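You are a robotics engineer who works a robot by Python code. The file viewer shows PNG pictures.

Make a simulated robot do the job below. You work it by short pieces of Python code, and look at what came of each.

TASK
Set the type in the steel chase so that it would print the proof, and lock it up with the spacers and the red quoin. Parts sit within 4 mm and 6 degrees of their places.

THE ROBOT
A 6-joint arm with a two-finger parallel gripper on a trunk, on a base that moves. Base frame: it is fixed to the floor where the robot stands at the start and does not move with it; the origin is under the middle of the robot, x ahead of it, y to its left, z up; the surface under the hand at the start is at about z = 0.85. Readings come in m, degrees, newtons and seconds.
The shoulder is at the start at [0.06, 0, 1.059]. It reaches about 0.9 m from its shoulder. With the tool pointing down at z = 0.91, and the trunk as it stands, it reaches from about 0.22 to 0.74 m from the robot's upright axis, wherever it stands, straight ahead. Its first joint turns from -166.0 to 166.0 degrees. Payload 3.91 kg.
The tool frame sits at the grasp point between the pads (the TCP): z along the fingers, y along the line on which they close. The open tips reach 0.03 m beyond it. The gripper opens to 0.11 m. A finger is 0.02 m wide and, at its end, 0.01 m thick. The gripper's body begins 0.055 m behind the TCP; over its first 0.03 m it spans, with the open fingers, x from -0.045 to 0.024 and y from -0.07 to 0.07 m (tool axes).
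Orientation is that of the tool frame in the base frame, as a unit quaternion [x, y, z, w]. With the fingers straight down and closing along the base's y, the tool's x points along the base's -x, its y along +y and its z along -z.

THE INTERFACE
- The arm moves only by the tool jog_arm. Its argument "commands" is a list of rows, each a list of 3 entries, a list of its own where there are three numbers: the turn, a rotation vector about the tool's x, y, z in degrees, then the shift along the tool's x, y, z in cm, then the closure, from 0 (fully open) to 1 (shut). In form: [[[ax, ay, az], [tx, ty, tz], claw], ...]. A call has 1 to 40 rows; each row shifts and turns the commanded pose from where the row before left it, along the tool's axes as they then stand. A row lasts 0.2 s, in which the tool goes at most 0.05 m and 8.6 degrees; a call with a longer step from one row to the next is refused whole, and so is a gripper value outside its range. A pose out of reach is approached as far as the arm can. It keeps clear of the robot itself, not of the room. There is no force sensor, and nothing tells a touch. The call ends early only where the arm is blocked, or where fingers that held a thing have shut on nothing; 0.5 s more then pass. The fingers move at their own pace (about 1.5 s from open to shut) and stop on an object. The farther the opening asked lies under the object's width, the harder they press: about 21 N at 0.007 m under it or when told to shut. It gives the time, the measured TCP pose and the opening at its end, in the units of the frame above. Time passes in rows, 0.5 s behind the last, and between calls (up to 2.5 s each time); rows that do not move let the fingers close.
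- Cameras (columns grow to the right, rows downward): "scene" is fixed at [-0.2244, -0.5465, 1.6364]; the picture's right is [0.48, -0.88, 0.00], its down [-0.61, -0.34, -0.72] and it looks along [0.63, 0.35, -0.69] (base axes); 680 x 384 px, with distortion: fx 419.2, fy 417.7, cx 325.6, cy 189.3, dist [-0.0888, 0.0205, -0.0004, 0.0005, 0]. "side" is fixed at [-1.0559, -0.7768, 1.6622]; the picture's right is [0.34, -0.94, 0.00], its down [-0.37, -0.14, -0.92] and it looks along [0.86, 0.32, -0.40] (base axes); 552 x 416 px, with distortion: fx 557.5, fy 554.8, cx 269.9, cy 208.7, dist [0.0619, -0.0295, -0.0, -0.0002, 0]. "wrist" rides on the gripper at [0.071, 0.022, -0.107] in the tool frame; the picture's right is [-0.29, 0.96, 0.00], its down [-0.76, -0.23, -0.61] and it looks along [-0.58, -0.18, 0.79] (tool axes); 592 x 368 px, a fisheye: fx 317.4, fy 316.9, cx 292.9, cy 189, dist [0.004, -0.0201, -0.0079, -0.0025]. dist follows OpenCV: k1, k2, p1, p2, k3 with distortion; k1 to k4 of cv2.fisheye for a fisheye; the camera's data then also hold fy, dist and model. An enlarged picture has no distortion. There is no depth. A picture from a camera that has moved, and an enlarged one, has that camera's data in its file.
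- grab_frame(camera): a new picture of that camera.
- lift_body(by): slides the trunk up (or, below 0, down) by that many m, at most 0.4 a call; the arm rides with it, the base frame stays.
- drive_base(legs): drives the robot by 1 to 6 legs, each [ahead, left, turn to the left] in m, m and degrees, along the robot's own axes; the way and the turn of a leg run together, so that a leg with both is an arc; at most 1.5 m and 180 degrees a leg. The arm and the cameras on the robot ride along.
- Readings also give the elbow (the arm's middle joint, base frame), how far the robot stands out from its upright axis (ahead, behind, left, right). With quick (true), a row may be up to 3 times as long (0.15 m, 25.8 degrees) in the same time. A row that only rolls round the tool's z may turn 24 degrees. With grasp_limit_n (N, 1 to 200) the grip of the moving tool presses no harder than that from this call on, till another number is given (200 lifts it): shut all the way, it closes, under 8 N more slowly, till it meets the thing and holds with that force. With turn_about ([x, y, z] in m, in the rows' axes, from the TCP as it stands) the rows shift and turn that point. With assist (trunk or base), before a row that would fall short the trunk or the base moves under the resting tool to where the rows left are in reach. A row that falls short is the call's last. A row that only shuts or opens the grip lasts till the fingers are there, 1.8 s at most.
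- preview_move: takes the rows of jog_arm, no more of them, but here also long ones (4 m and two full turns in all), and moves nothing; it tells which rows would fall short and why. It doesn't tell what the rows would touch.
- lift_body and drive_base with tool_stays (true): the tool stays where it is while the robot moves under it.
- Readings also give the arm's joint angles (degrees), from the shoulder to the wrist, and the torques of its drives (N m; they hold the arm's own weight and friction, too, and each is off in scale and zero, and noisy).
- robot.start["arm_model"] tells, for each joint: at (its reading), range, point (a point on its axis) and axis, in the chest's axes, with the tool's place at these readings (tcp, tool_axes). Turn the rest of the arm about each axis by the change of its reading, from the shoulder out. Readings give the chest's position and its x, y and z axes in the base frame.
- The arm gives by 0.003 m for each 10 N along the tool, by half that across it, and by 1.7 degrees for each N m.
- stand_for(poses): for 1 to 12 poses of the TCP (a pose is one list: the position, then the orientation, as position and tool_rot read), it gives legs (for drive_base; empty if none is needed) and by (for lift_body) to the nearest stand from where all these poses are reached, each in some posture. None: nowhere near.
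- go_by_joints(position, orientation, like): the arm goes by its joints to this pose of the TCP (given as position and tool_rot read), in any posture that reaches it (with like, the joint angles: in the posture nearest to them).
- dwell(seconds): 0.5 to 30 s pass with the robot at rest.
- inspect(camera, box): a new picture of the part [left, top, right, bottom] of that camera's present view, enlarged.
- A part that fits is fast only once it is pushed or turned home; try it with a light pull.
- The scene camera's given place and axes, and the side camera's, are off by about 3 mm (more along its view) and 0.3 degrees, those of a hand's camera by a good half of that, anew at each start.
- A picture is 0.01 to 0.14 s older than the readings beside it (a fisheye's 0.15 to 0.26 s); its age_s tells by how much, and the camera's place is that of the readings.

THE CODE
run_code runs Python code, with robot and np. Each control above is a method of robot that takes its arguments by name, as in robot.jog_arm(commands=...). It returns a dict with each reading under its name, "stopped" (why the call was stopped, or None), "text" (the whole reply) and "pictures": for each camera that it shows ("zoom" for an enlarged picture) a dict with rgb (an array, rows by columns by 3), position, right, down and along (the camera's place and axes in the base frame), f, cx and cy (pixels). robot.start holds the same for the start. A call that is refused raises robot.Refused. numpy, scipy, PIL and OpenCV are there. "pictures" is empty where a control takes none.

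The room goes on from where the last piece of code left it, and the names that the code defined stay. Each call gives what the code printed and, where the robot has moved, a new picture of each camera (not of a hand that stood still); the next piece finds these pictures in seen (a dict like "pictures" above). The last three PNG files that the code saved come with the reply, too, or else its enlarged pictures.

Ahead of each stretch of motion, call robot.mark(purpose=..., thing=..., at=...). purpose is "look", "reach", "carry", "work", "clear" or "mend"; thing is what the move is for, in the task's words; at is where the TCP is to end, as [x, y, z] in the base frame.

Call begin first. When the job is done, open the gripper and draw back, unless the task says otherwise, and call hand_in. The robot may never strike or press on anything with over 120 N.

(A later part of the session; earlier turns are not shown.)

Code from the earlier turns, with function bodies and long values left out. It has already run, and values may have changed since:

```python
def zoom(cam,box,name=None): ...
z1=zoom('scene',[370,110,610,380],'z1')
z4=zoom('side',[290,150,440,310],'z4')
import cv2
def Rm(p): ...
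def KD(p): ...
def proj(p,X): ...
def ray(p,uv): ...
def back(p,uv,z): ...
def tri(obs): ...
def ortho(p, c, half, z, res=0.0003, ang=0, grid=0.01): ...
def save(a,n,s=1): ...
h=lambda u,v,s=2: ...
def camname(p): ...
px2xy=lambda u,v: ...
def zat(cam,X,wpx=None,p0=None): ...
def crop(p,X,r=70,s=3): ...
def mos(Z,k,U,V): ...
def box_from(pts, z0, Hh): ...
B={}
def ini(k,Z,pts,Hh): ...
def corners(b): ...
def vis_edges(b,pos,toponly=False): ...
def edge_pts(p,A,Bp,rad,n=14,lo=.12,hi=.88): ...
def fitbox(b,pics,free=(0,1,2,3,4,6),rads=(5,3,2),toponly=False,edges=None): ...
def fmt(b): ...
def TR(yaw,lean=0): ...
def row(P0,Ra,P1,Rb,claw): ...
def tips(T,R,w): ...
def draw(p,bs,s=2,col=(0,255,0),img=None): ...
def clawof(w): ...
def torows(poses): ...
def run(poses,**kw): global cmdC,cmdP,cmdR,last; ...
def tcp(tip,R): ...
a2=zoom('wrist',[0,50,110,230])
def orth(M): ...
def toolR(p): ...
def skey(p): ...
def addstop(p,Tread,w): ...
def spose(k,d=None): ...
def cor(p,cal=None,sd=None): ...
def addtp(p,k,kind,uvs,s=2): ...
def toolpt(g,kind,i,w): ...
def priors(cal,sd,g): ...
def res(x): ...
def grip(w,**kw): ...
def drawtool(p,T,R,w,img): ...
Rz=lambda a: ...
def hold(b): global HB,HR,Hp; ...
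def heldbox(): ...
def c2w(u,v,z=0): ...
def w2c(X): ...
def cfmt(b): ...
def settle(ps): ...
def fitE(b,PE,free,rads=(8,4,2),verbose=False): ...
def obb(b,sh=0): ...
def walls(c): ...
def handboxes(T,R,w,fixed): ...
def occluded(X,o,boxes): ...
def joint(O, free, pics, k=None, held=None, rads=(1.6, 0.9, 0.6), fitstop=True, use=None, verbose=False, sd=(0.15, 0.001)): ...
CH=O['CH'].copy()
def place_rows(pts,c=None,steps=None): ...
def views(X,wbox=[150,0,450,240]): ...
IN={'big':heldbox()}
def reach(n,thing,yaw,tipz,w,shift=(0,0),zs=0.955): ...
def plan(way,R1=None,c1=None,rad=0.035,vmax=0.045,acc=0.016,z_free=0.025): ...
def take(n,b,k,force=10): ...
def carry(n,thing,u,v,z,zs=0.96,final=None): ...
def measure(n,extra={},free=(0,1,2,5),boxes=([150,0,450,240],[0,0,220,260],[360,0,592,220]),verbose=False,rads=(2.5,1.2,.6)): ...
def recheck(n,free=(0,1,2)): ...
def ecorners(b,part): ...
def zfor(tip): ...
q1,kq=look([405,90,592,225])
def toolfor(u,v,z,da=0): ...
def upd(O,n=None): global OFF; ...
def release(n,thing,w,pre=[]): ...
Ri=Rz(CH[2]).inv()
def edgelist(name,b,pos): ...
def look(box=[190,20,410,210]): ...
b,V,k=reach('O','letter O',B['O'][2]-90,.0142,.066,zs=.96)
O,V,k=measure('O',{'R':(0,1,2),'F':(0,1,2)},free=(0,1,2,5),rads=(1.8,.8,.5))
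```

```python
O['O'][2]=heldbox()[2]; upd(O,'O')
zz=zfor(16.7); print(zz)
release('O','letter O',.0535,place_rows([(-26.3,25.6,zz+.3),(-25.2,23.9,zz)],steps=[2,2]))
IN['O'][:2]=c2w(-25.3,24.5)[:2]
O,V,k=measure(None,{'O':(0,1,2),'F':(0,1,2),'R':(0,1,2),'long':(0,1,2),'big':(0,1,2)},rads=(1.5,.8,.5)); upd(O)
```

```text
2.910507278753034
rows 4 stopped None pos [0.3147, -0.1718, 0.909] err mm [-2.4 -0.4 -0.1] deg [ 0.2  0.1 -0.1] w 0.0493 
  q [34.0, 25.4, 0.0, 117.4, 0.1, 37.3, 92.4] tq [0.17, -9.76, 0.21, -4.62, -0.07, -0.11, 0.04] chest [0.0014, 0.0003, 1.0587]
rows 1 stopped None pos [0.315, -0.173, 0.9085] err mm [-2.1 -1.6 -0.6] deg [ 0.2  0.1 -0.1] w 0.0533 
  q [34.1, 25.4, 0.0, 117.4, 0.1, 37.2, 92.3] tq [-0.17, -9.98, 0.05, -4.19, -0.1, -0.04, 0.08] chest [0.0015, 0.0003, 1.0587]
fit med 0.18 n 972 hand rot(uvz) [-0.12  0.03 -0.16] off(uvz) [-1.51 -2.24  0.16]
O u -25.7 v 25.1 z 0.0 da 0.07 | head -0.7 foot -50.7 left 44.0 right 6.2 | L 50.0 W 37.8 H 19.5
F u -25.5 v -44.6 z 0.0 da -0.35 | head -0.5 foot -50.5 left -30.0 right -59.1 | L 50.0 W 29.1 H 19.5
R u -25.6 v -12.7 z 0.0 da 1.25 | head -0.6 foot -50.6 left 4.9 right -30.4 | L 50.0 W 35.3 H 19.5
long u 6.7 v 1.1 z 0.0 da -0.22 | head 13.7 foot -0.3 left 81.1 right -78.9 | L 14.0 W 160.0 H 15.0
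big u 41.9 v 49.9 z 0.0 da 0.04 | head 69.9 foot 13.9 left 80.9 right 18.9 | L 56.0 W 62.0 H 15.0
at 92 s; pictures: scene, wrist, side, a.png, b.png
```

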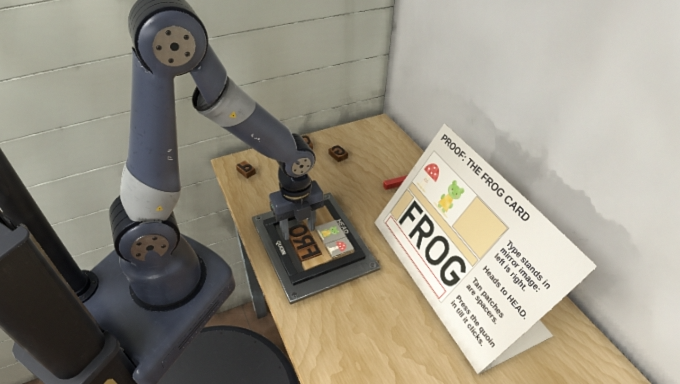

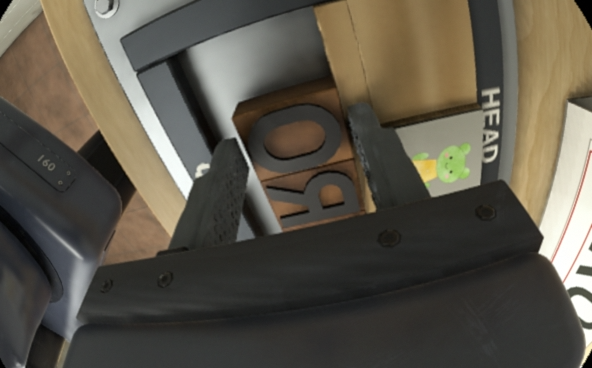

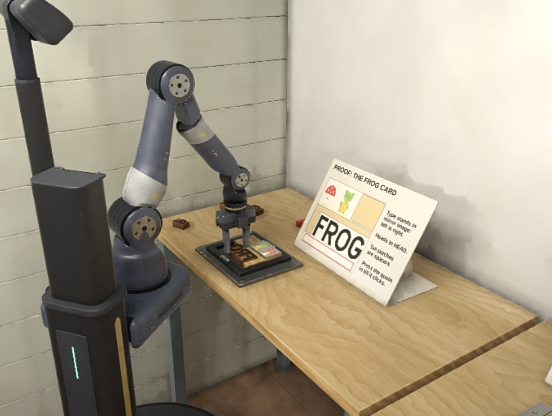

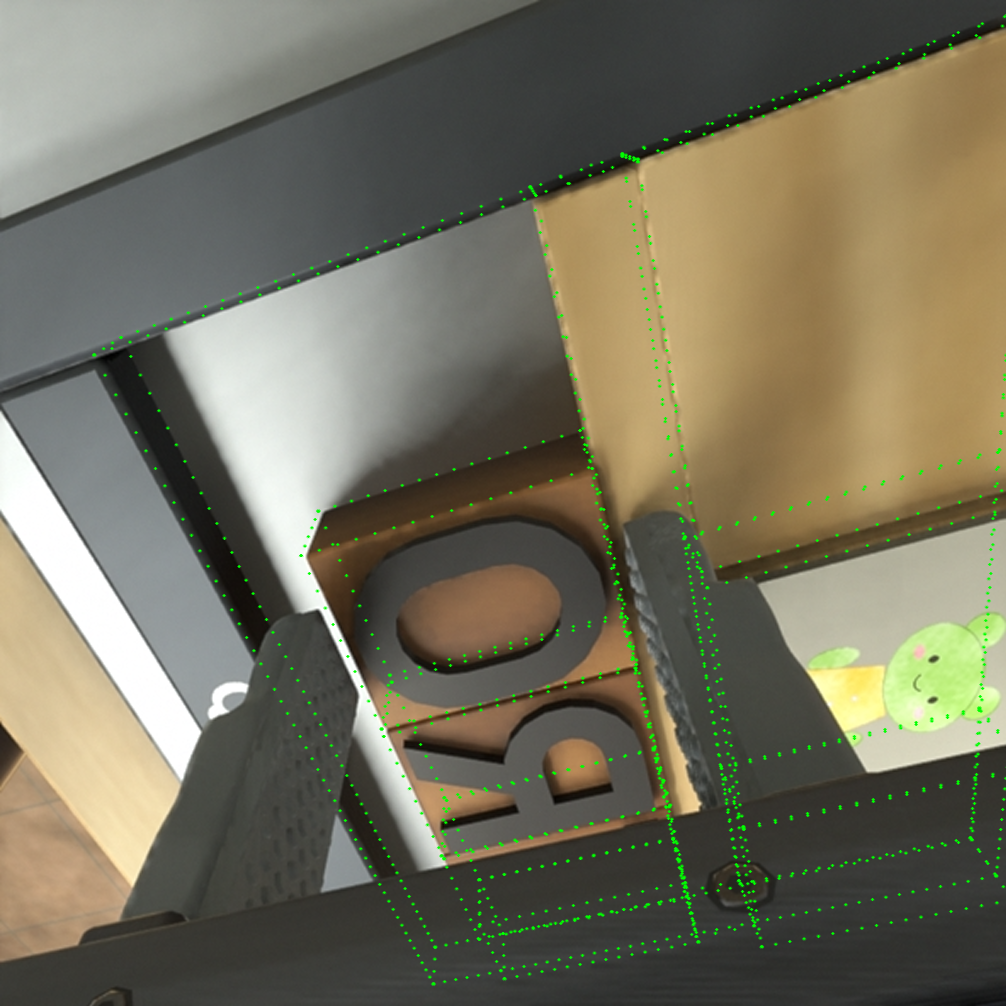

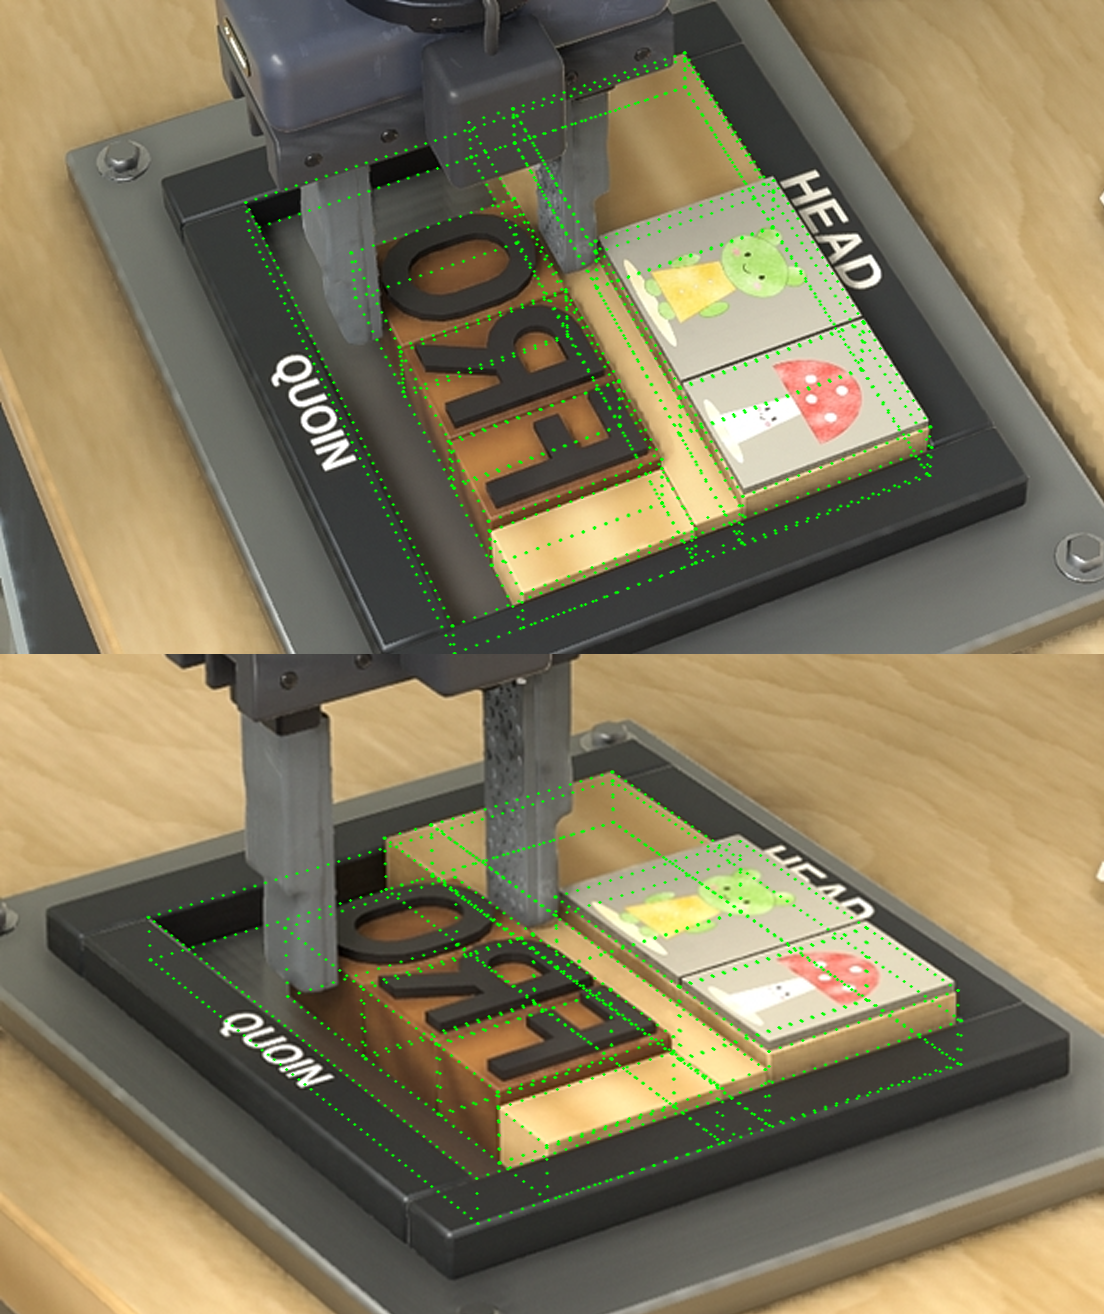

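```python
def cortho(p,u,v,hu,hv,z,res=.1,gain=1.,step=5):
    X=c2w(u,v,z); im=ortho(cor(p),X[:2],(hu/1e3,hv/1e3),X[2],res/1e3,CH[2])
    im=(255*np.clip(im/255.,0,1)**(1/gain)).astype(np.uint8)
    for uu in np.arange(np.ceil((u-hu)/step)*step,u+hu,step):
        r_=int(round((u+hu-uu)/res)); cv2.putText(im,'%g'%uu,(2,r_+4),0,.4,(0,255,255),1,cv2.LINE_AA)
        for vv in np.arange(np.ceil((v-hv)/step)*step,v+hv,step):
            c_=int(round((v+hv-vv)/res)); cv2.circle(im,(c_,r_),1,(0,255,0),-1); cv2.putText(im,'%g'%vv,(c_-8,12),0,.4,(0,255,255),1,cv2.LINE_AA)
    return im
g0,_=look([140,0,380,150])
save(np.hstack([cortho(g0,-30,62,45,27,0,gain=1.6),cortho(g0,-30,90,45,17,12,gain=1.6),cortho(V[0],-30,22,45,27,19.5,gain=1.6)]),'a')
print(w2c(cor(g0)['position']))
```

```text
[ -4.8317303   92.99293465 151.86009654]
at 92 s; pictures: a.png
```

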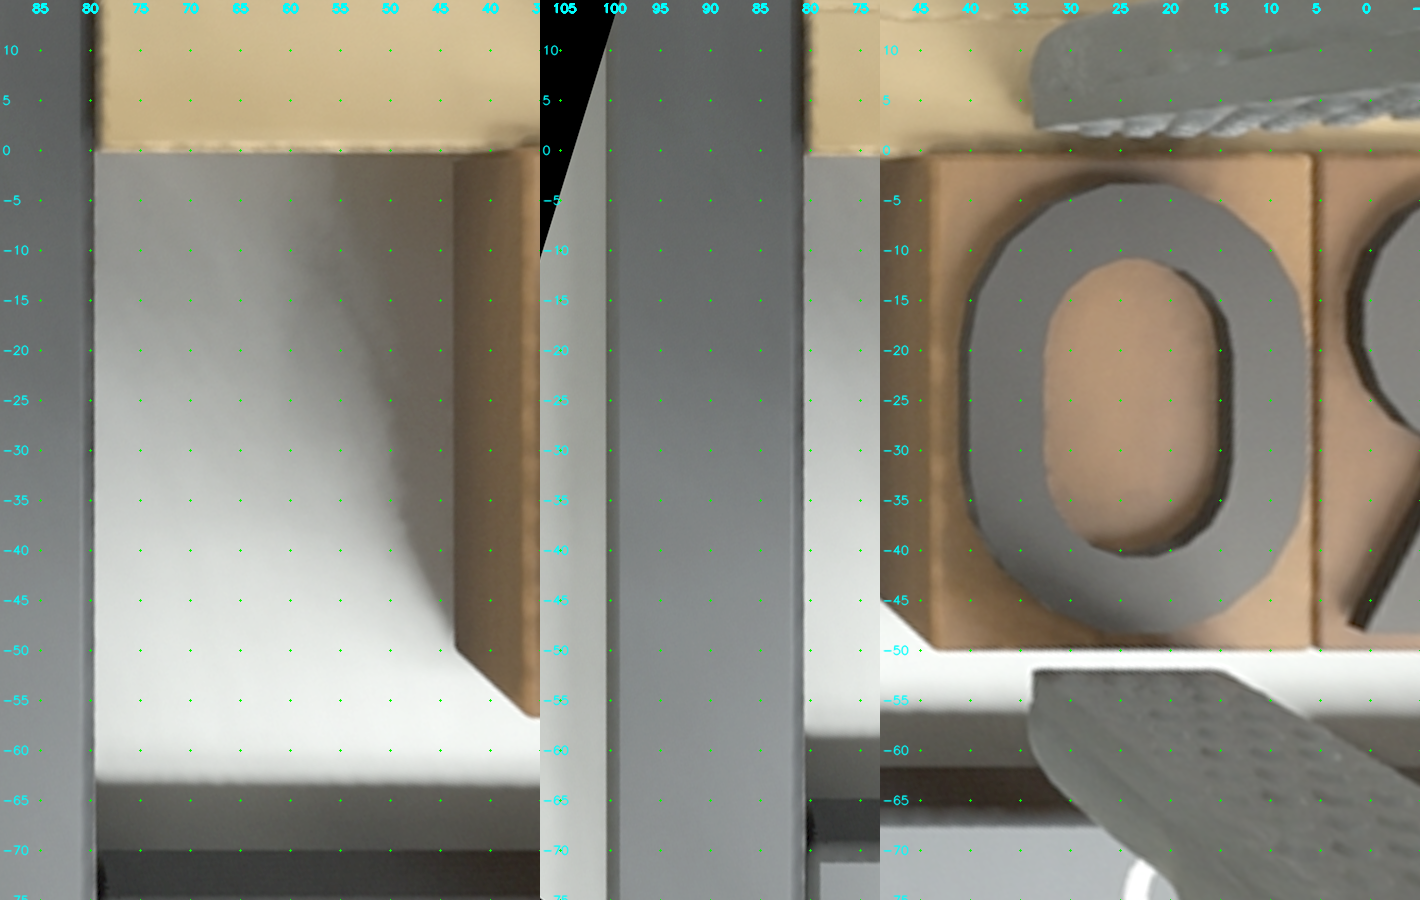

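```python
for n,v_ in (('F',-44.3),('R',-12.0),('O',25.1)): IN[n][:2]=c2w(-25.3,v_)[:2]; IN[n][2]=CH[2]
IN['long'][:2]=c2w(6.8,.6)[:2]; IN['long'][2]=CH[2]
b=recheck('G')
b,V,k=reach('G','letter G',B['G'][2]-90,.0140,.066,zs=.96)
o=joint({'G':b},{'G':(0,1,2,3,4)},V,k,rads=(1,.5)); print(fmt(o['G']))
```

```text
fit med 0.13 n 39 hand rot(uvz) [-0.12  0.03 -0.16] off(uvz) [-1.51 -2.24  0.16]
recheck G xy 0.6477 -0.1030 ang 64.6 L 50.0 W 35.8 z0 0.8503 H 19.5 shift mm [0.2 0. ]
rows 19 stopped None pos [0.6458, -0.1048, 0.8935] err mm [-1.7 -1.8 -0.8] deg [-0.17  0.27 -0.07] w 0.0669 
  q [10.1, 60.2, 0.0, 54.0, -0.2, 65.8, 15.0] tq [0.06, -21.57, 0.13, -6.41, -0.04, -0.16, 0.11] chest [0.0014, 0.0005, 1.0592]
fit med 0.13 n 81 hand rot(uvz) [-0.02  0.   -0.  ] off(uvz) [-0.15 -1.63  0.53]
xy 0.6476 -0.1029 ang 65.0 L 50.0 W 35.8 z0 0.8503 H 19.5
in tool mm [-0.5  1.7 44.5]
fit med 0.15 n 81 hand rot(uvz) [-0.02  0.   -0.  ] off(uvz) [-0.1  -1.69  0.37]
xy 0.6476 -0.1029 ang 65.0 L 49.8 W 35.8 z0 0.8503 H 19.5
at 96 s; pictures: scene, wrist, side, a.png
```

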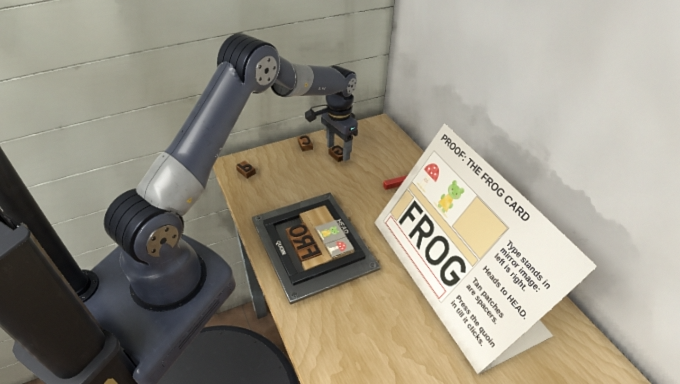

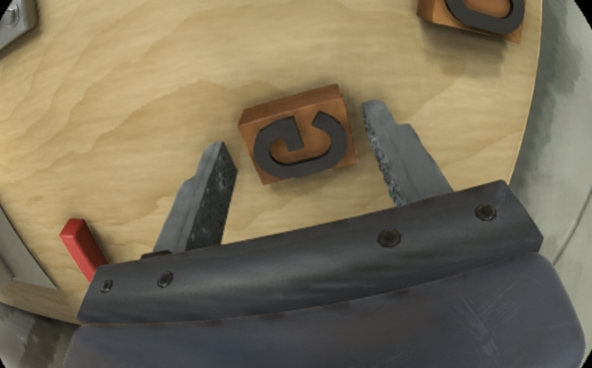

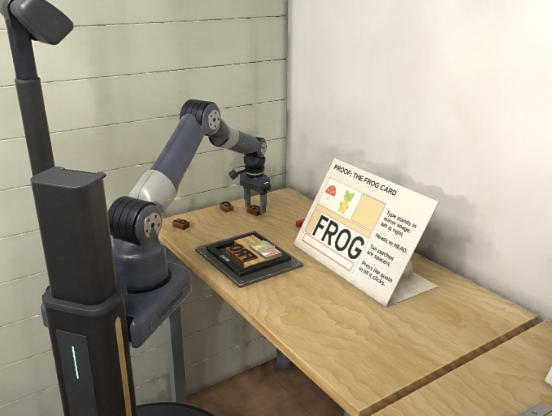

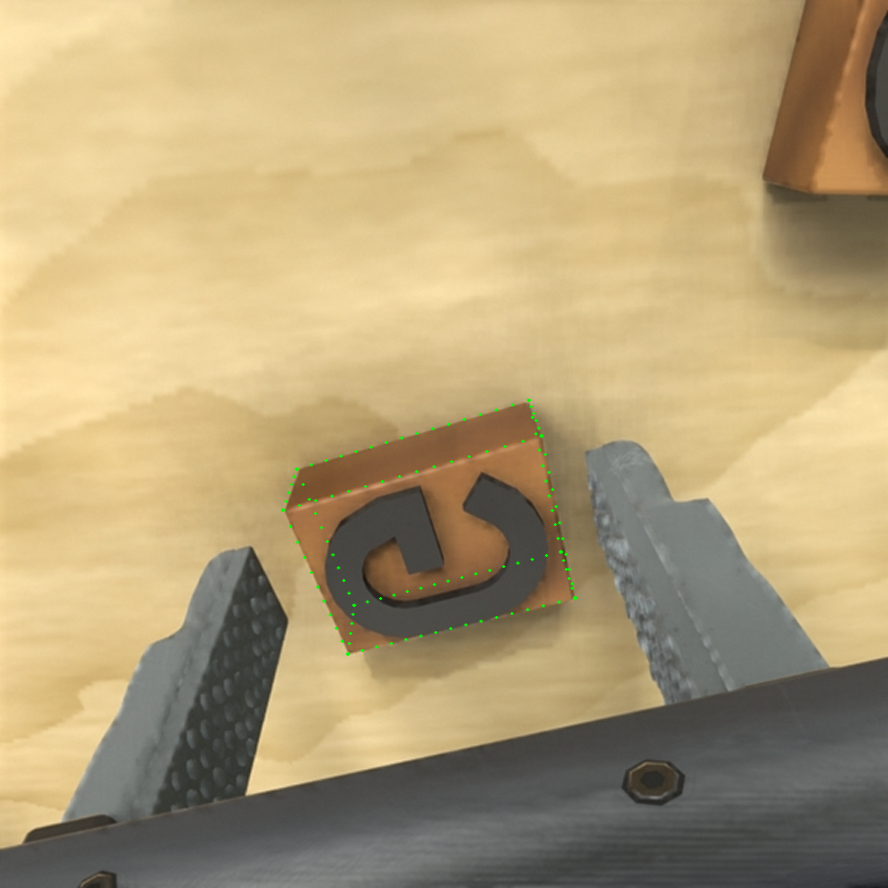

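```python
take('G',b,k)
assert .047<last['gripper_width']<.052
OFF=Rz(CH[2]).apply([-.0014,-.0019,.0003])
carry('G','letter G',-28.5,66,16,zs=.975,final=(-25,62,2))
O,V,k=measure('G',{'O':(0,1,2)},free=(0,1,2,5),rads=(1.8,.8,.5))
print(w2c(cor(V[0])['position']))
save(np.hstack([cortho(V[0],-30,85,50,22,12,gain=1.6),cortho(V[0],-30,62,50,27,19.5,gain=1.6),cortho(V[0],-30,65,50,27,w2c(O['_true'][[0,1,5]])[2]+19.5,gain=1.6)]),'c')
```

```text
rows 1 stopped None pos [0.6471, -0.1051, 0.8954] err mm [-0.4 -2.1  1.1] deg [0.   0.   0.04] w 0.0493 
  q [10.2, 60.2, 0.0, 54.0, 0.1, 65.8, 14.8] tq [-0.1, -20.37, 0.15, -5.81, -0.21, -0.09, 0.09] chest [0.0012, 0.0005, 1.0592]
rows 19 stopped None pos [0.3393, -0.1353, 0.9226] err mm [-0.8 -0.9  0.1] deg [-0.15  0.05 -0.26] w 0.0494 
  q [25.7, 23.4, 0.0, 116.6, -0.2, 40.0, 101.0] tq [0.18, -10.05, 0.18, -4.79, -0.07, 0.05, 0.05] chest [0.0007, 0.001, 1.0575]
fit med 0.18 n 992 hand rot(uvz) [-0.09  0.   -0.17] off(uvz) [-0.59 -1.2   0.11]
held u -27.7 v 66.9 z 14.8 da -0.17 | head -2.7 foot -52.7 left 84.8 right 49.0 | L 50.0 W 35.8 H 19.5
O u -25.2 v 25.5 z 0.0 da -0.27 | head -0.2 foot -50.2 left 44.4 right 6.6 | L 50.0 W 37.8 H 19.5
[ -7.36279479 137.42796285 165.22650723]
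at 102 s; pictures: scene, wrist, side, a.png, b.png, c.png
```

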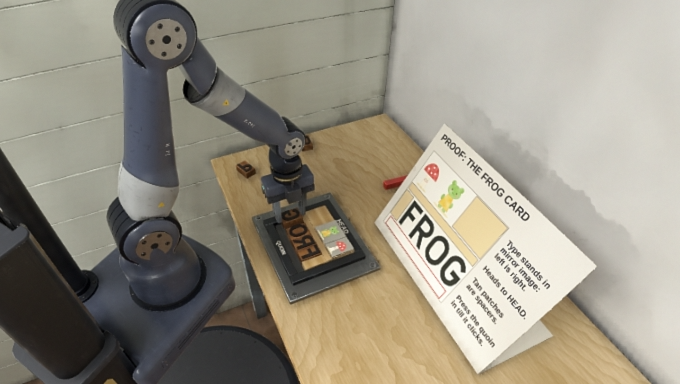

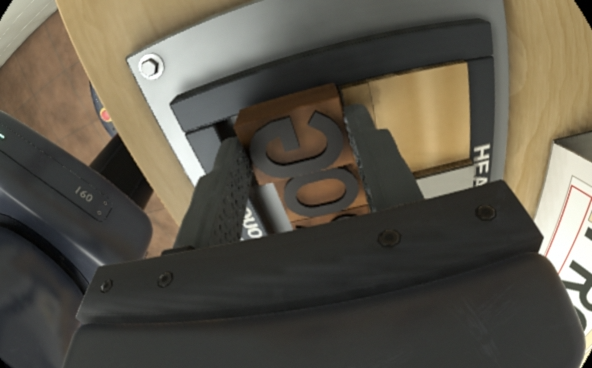

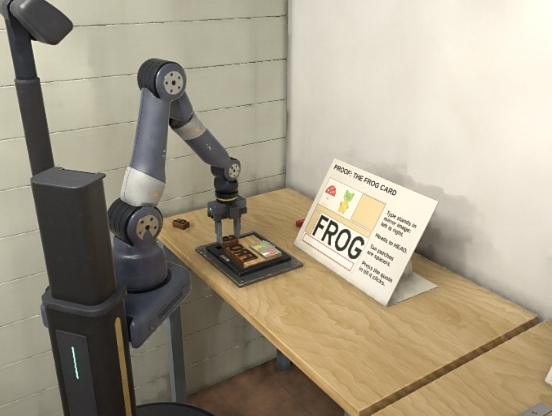

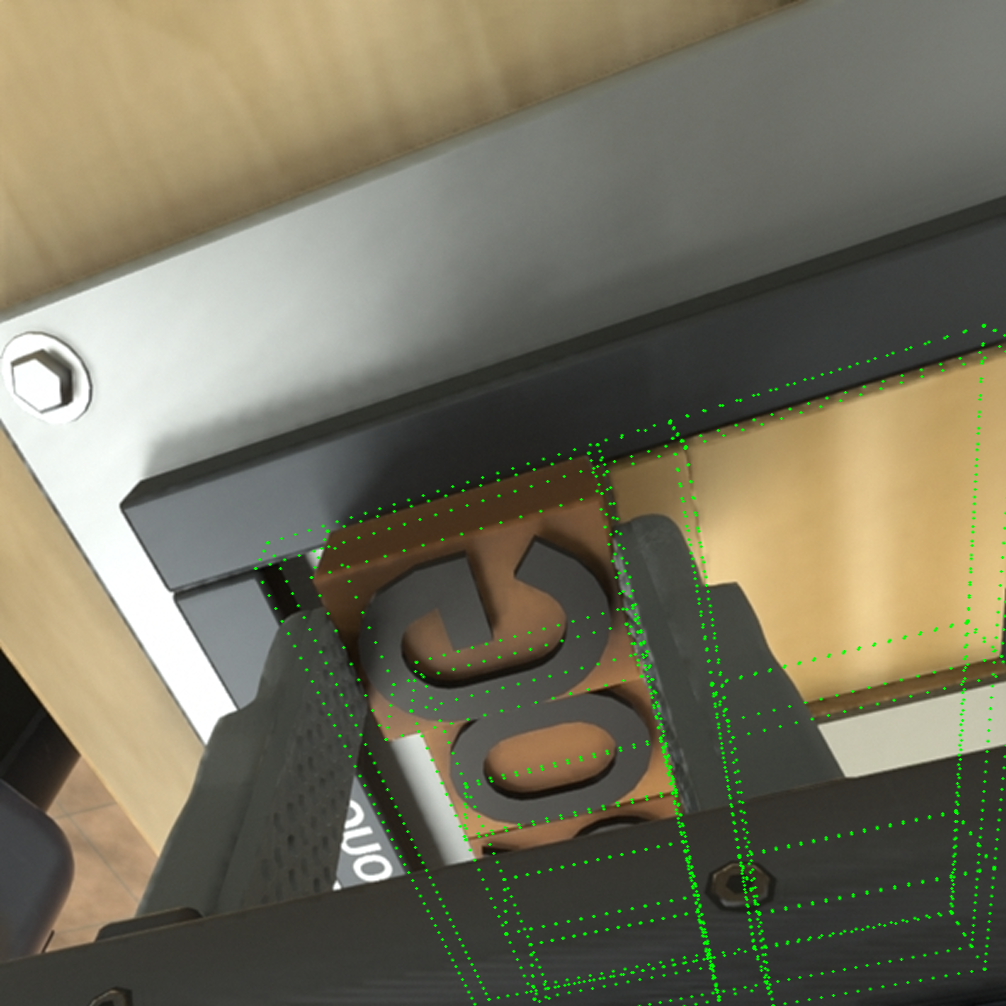

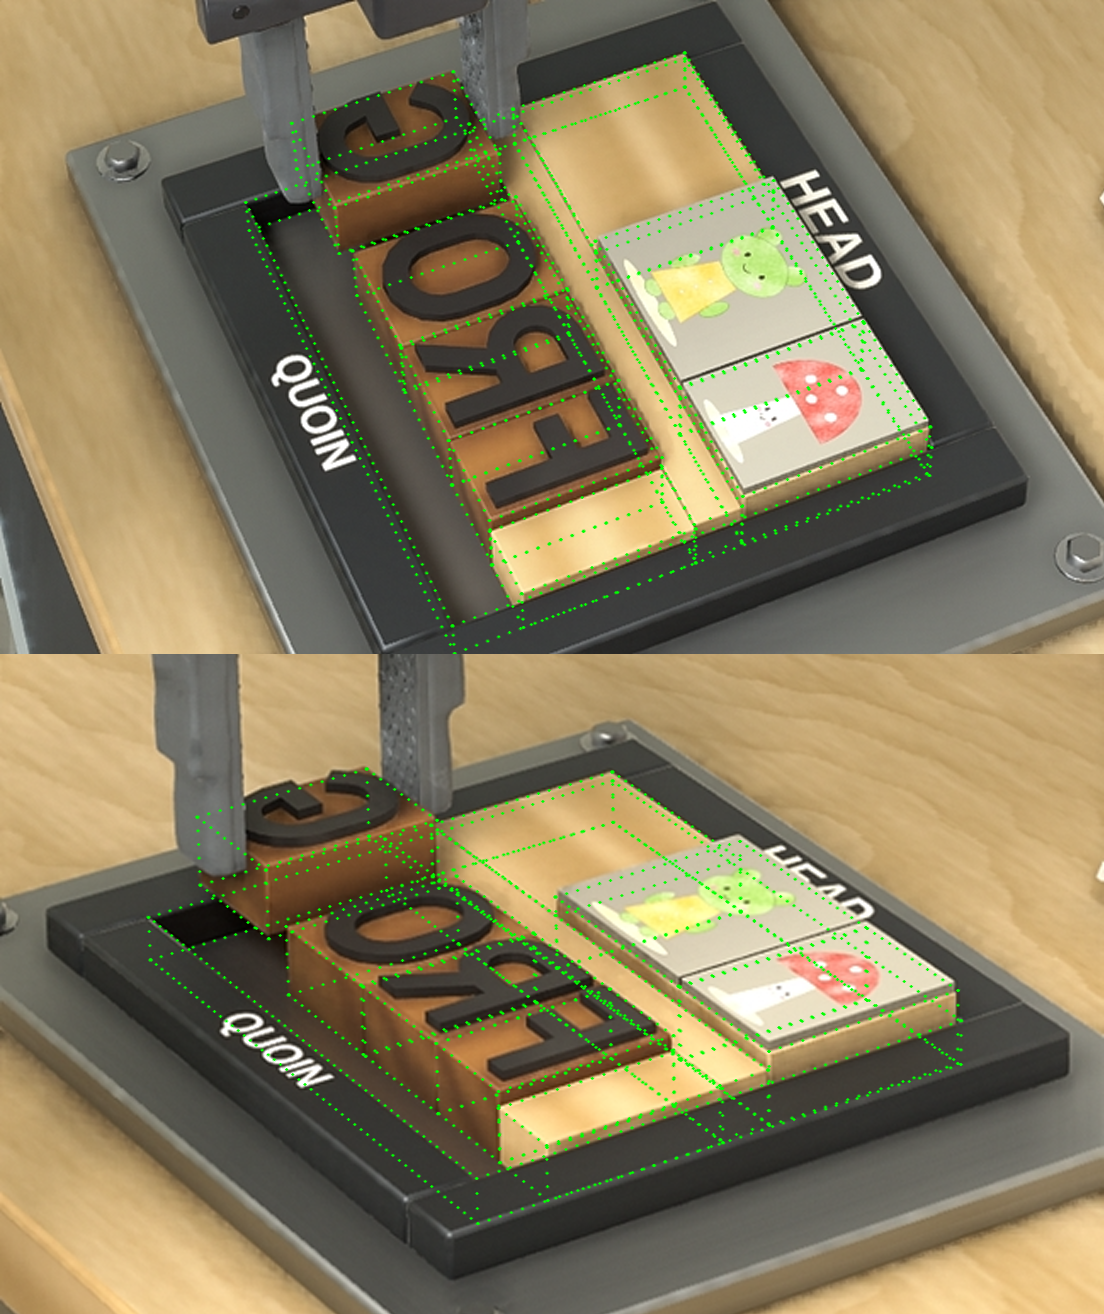

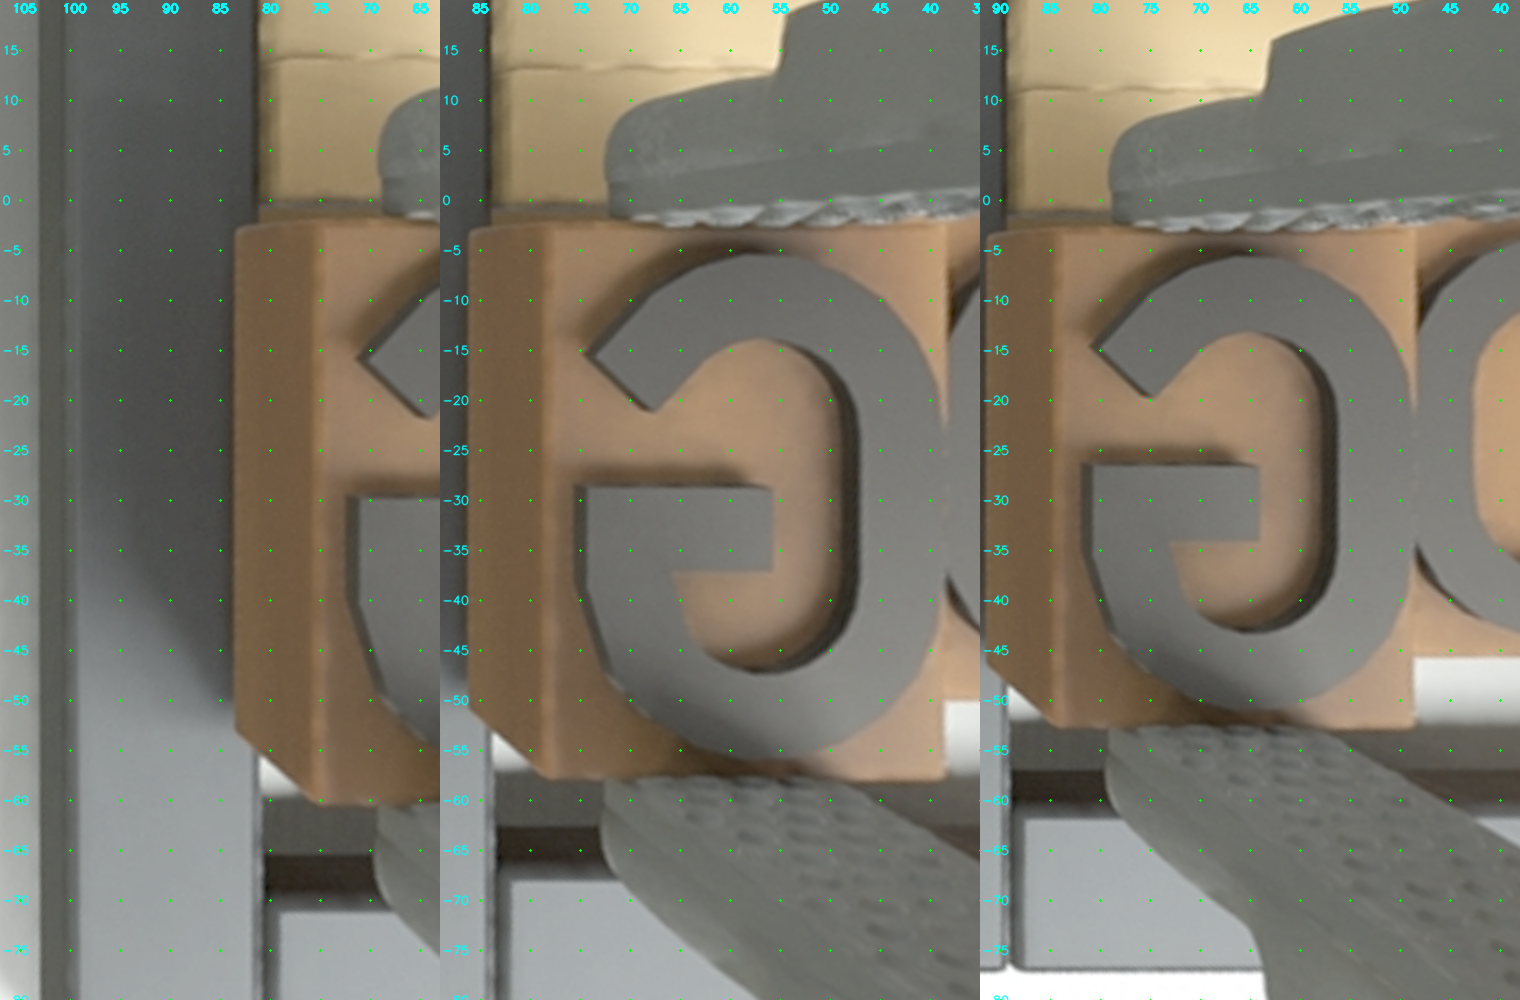

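```python
upd(O,'G'); zz=zfor(16.7); print(zz)
run(settle(place_rows([(-27.7,61.8,14.8),(-27.7,61.8,13.8),(-27.5,61.9,8),(-25.3,62.2,zz)],steps=[2,1,2,2])))
O,V,k=measure('G',{'O':(0,1,2)},free=(0,1,2,5),rads=(1.8,.8,.5))
```

```text
1.4627863045553813
rows 9 stopped None pos [0.3391, -0.1413, 0.9084] err mm [-0.2 -1.7 -0.7] deg [-0.15  0.05 -0.1 ] w 0.0494 
  q [26.8, 25.7, 0.0, 116.9, -0.2, 37.3, 99.9] tq [-0.63, -9.52, 0.25, -4.68, -0.12, -0.1, 0.11] chest [0.0007, 0.001, 1.0575]
fit med 0.18 n 933 hand rot(uvz) [-0.    0.1  -0.09] off(uvz) [-1.05 -2.29  0.57]
held u -25.8 v 61.0 z 1.4 da -0.21 | head -0.8 foot -50.8 left 78.9 right 43.1 | L 50.0 W 35.8 H 19.5
O u -25.3 v 25.5 z 0.0 da -1.37 | head -0.3 foot -50.3 left 44.4 right 6.6 | L 50.0 W 37.8 H 19.5
at 104 s; pictures: scene, wrist, side, a.png, b.png
```

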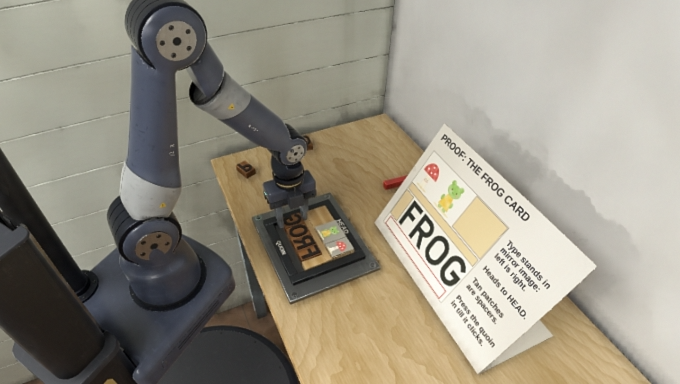

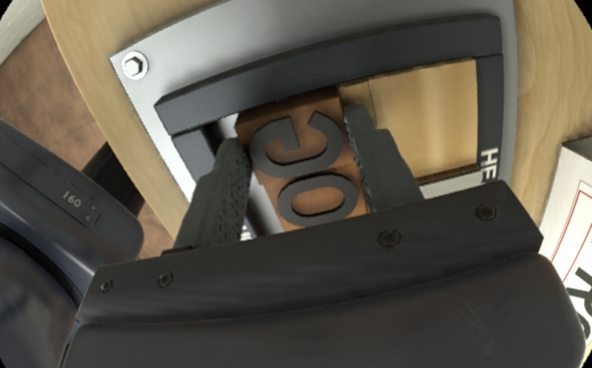

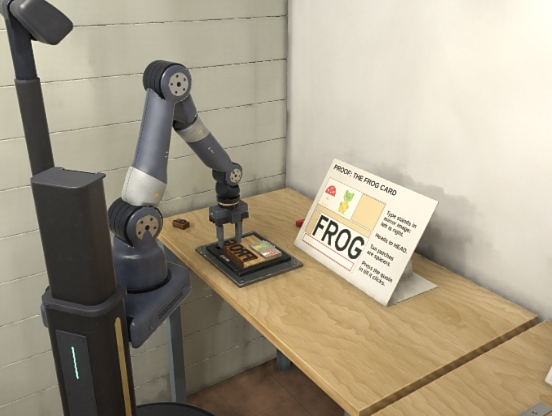

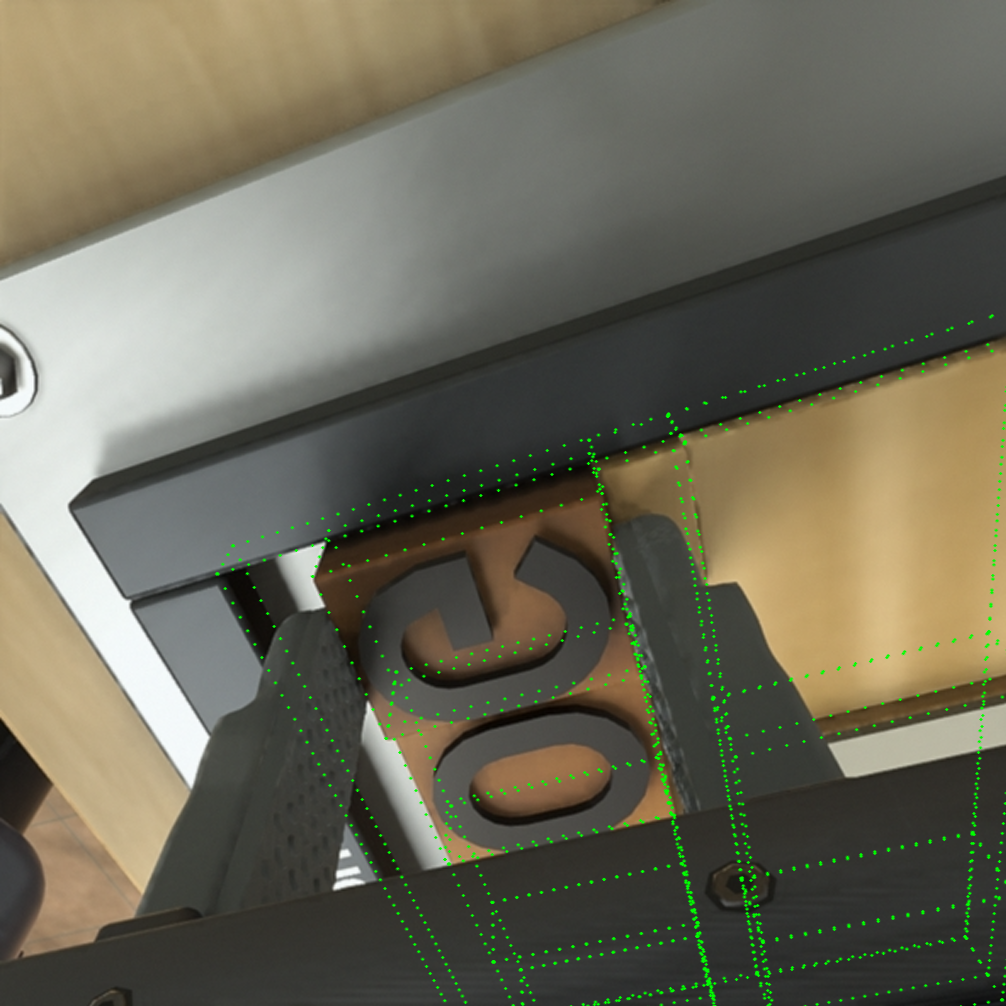

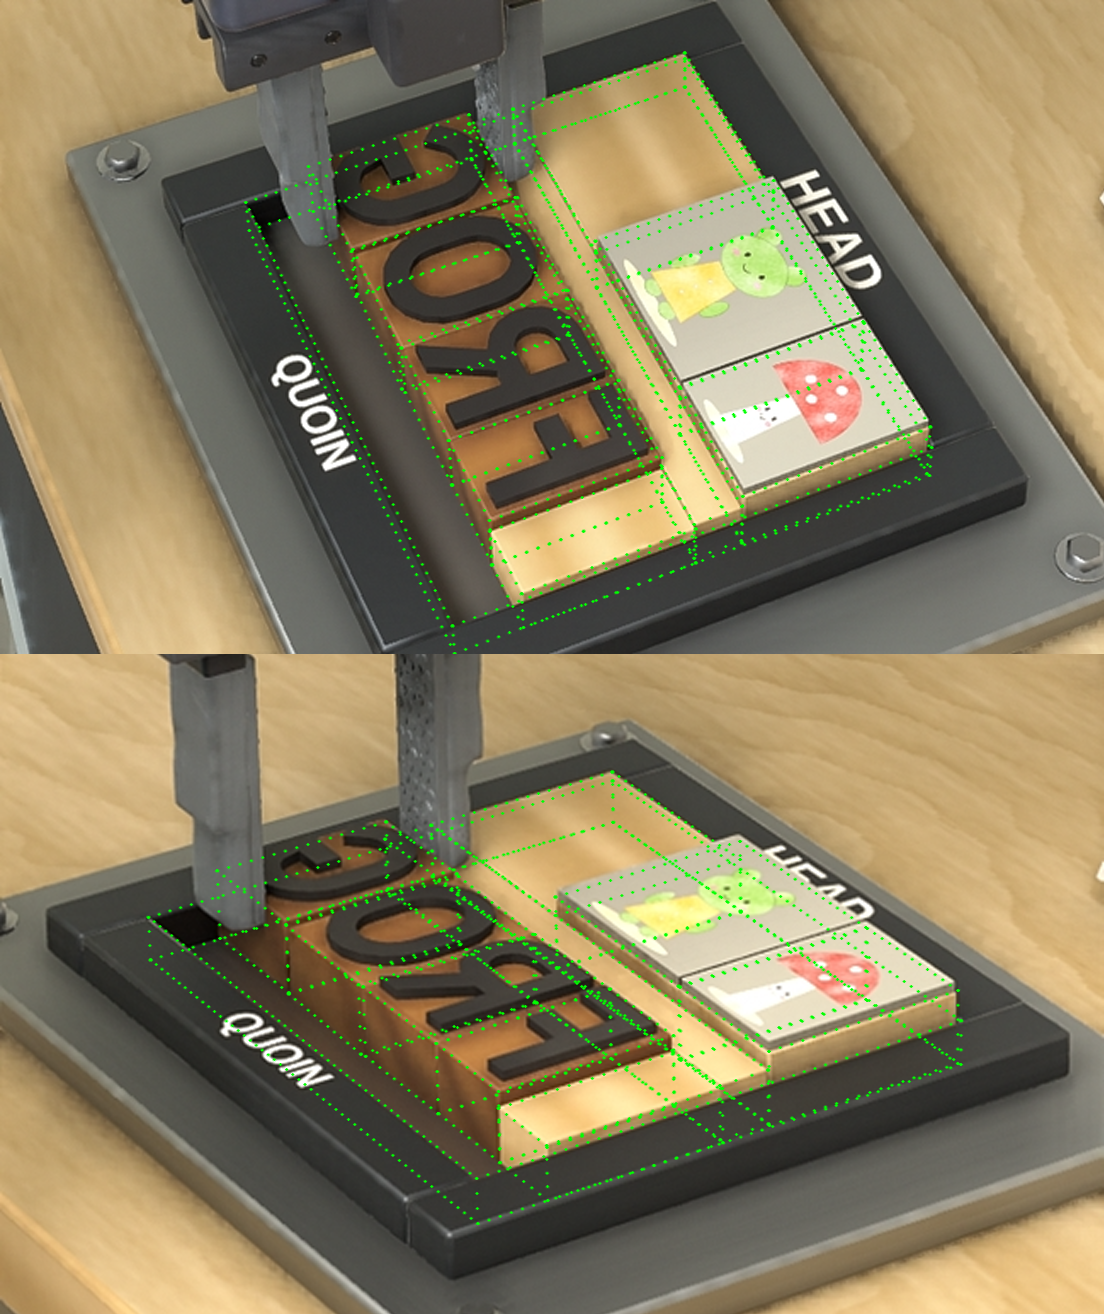

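```python
upd(O,'G'); IN['O'][:2]=c2w(-25.3,24.4)[:2]; IN['O'][2]=CH[2]
release('G','letter G',.0545,place_rows([(-25.1,61.5,1.3)],steps=[1]))
O,V,k=measure(None,{'G':(0,1,2)},rads=(1.5,.8,.5)); upd(O)
qs=zat('scene',[.6,-.29,.86],90); qd=zat('side',[.6,-.29,.86],80)
bq=B['quoin'].copy(); bq[3]=.017; bq[6]=.021; bq[:2]+=[.0005,.001]
o=joint({'quoin':bq},{'quoin':(0,1,2,3,4,6)},[q1,a2],kq,fitstop=False,rads=(2,1,.5),verbose=True); print(fmt(o['quoin']))
save(np.hstack([draw(q1,[o['quoin']],1.3),draw(a2,[o['quoin']],1.3)]),'a'); save(draw(qs,[o['quoin']]),'c')
Xc,e=tri([(cor(z1),(324,22.5)),(cor(z4),(196,21))]); print('card top',Xc.round(3),Ri.apply(Xc).round(3),e,'quoin',Ri.apply([*o['quoin'][:2],0]).round(3))
```

```text
rows 1 stopped None pos [0.3392, -0.1412, 0.9084] err mm [-0.9 -1.6 -0.6] deg [-0.15  0.05 -0.22] w 0.0494 
  q [26.8, 25.7, 0.0, 116.9, -0.2, 37.3, 99.9] tq [-0.13, -10.25, 0.2, -3.95, -0.02, -0.01, 0.06] chest [0.0007, 0.001, 1.0575]
rows 1 stopped None pos [0.3396, -0.1411, 0.9082] err mm [-0.5 -1.5 -0.8] deg [-0.15  0.05 -0.22] w 0.0543 
  q [26.7, 25.8, 0.0, 116.8, -0.2, 37.3, 100.0] tq [-0.39, -10.14, 0.29, -4.27, -0.01, -0.05, 0.07] chest [0.0007, 0.001, 1.0575]
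fit med 0.20 n 956 hand rot(uvz) [ 0.01  0.16 -0.15] off(uvz) [-1.13 -2.22  0.06]
G u -25.8 v 61.7 z 0.0 da -0.83 | head -0.8 foot -50.8 left 79.6 right 43.8 | L 50.0 W 35.8 H 19.5
[('wrist', 'quoin', 'box', 0, 1, 25, 0.4), ('wrist', 'quoin', 'box', 4, 5, 28, 0.0), ('wrist', 'quoin', 'box', 1, 5, 4, -0.3), ('wrist', 'quoin', 'box', 2, 3, 15, -0.1), ('wrist', 'quoin', 'box', 3, 0, 4, 0.2), ('wrist', 'quoin', 'box', 7, 4, 4, -0.6), ('wrist', 'quoin', 'box', 3, 7, 5, -0.0), ('wrist', 'quoin', 'box', 0, 1, 28, 0.1), ('wrist', 'quoin', 'box', 4, 5, 28, -0.5), ('wrist', 'quoin', 'box', 1, 2, 4, 0.1), ('wrist', 'quoin', 'box', 1, 5, 5, 0.0), ('wrist', 'quoin', 'box', 2, 3, 28, 0.1), ('wrist', 'quoin', 'box', 3, 0, 3, 0.2), ('wrist', 'quoin', 'box', 7, 4, 3, -0.1), ('wrist', 'quoin', 'box', 3, 7, 2, 1.2)]
fit med 0.17 n 186 hand rot(uvz) [-0.  0.  0.] off(uvz) [ 0.45 -0.2  -0.36]
xy 0.6412 -0.3267 ang 48.8 L 17.3 W 148.2 z0 0.8503 H 22.2
card top [ 0.566 -0.402  1.116] [0.694 0.013 1.116] [np.float64(0.9), np.float64(0.9)] quoin [0.71  0.118 0.   ]
at 105 s; pictures: scene, wrist, side, b.png, a.png, c.png
```

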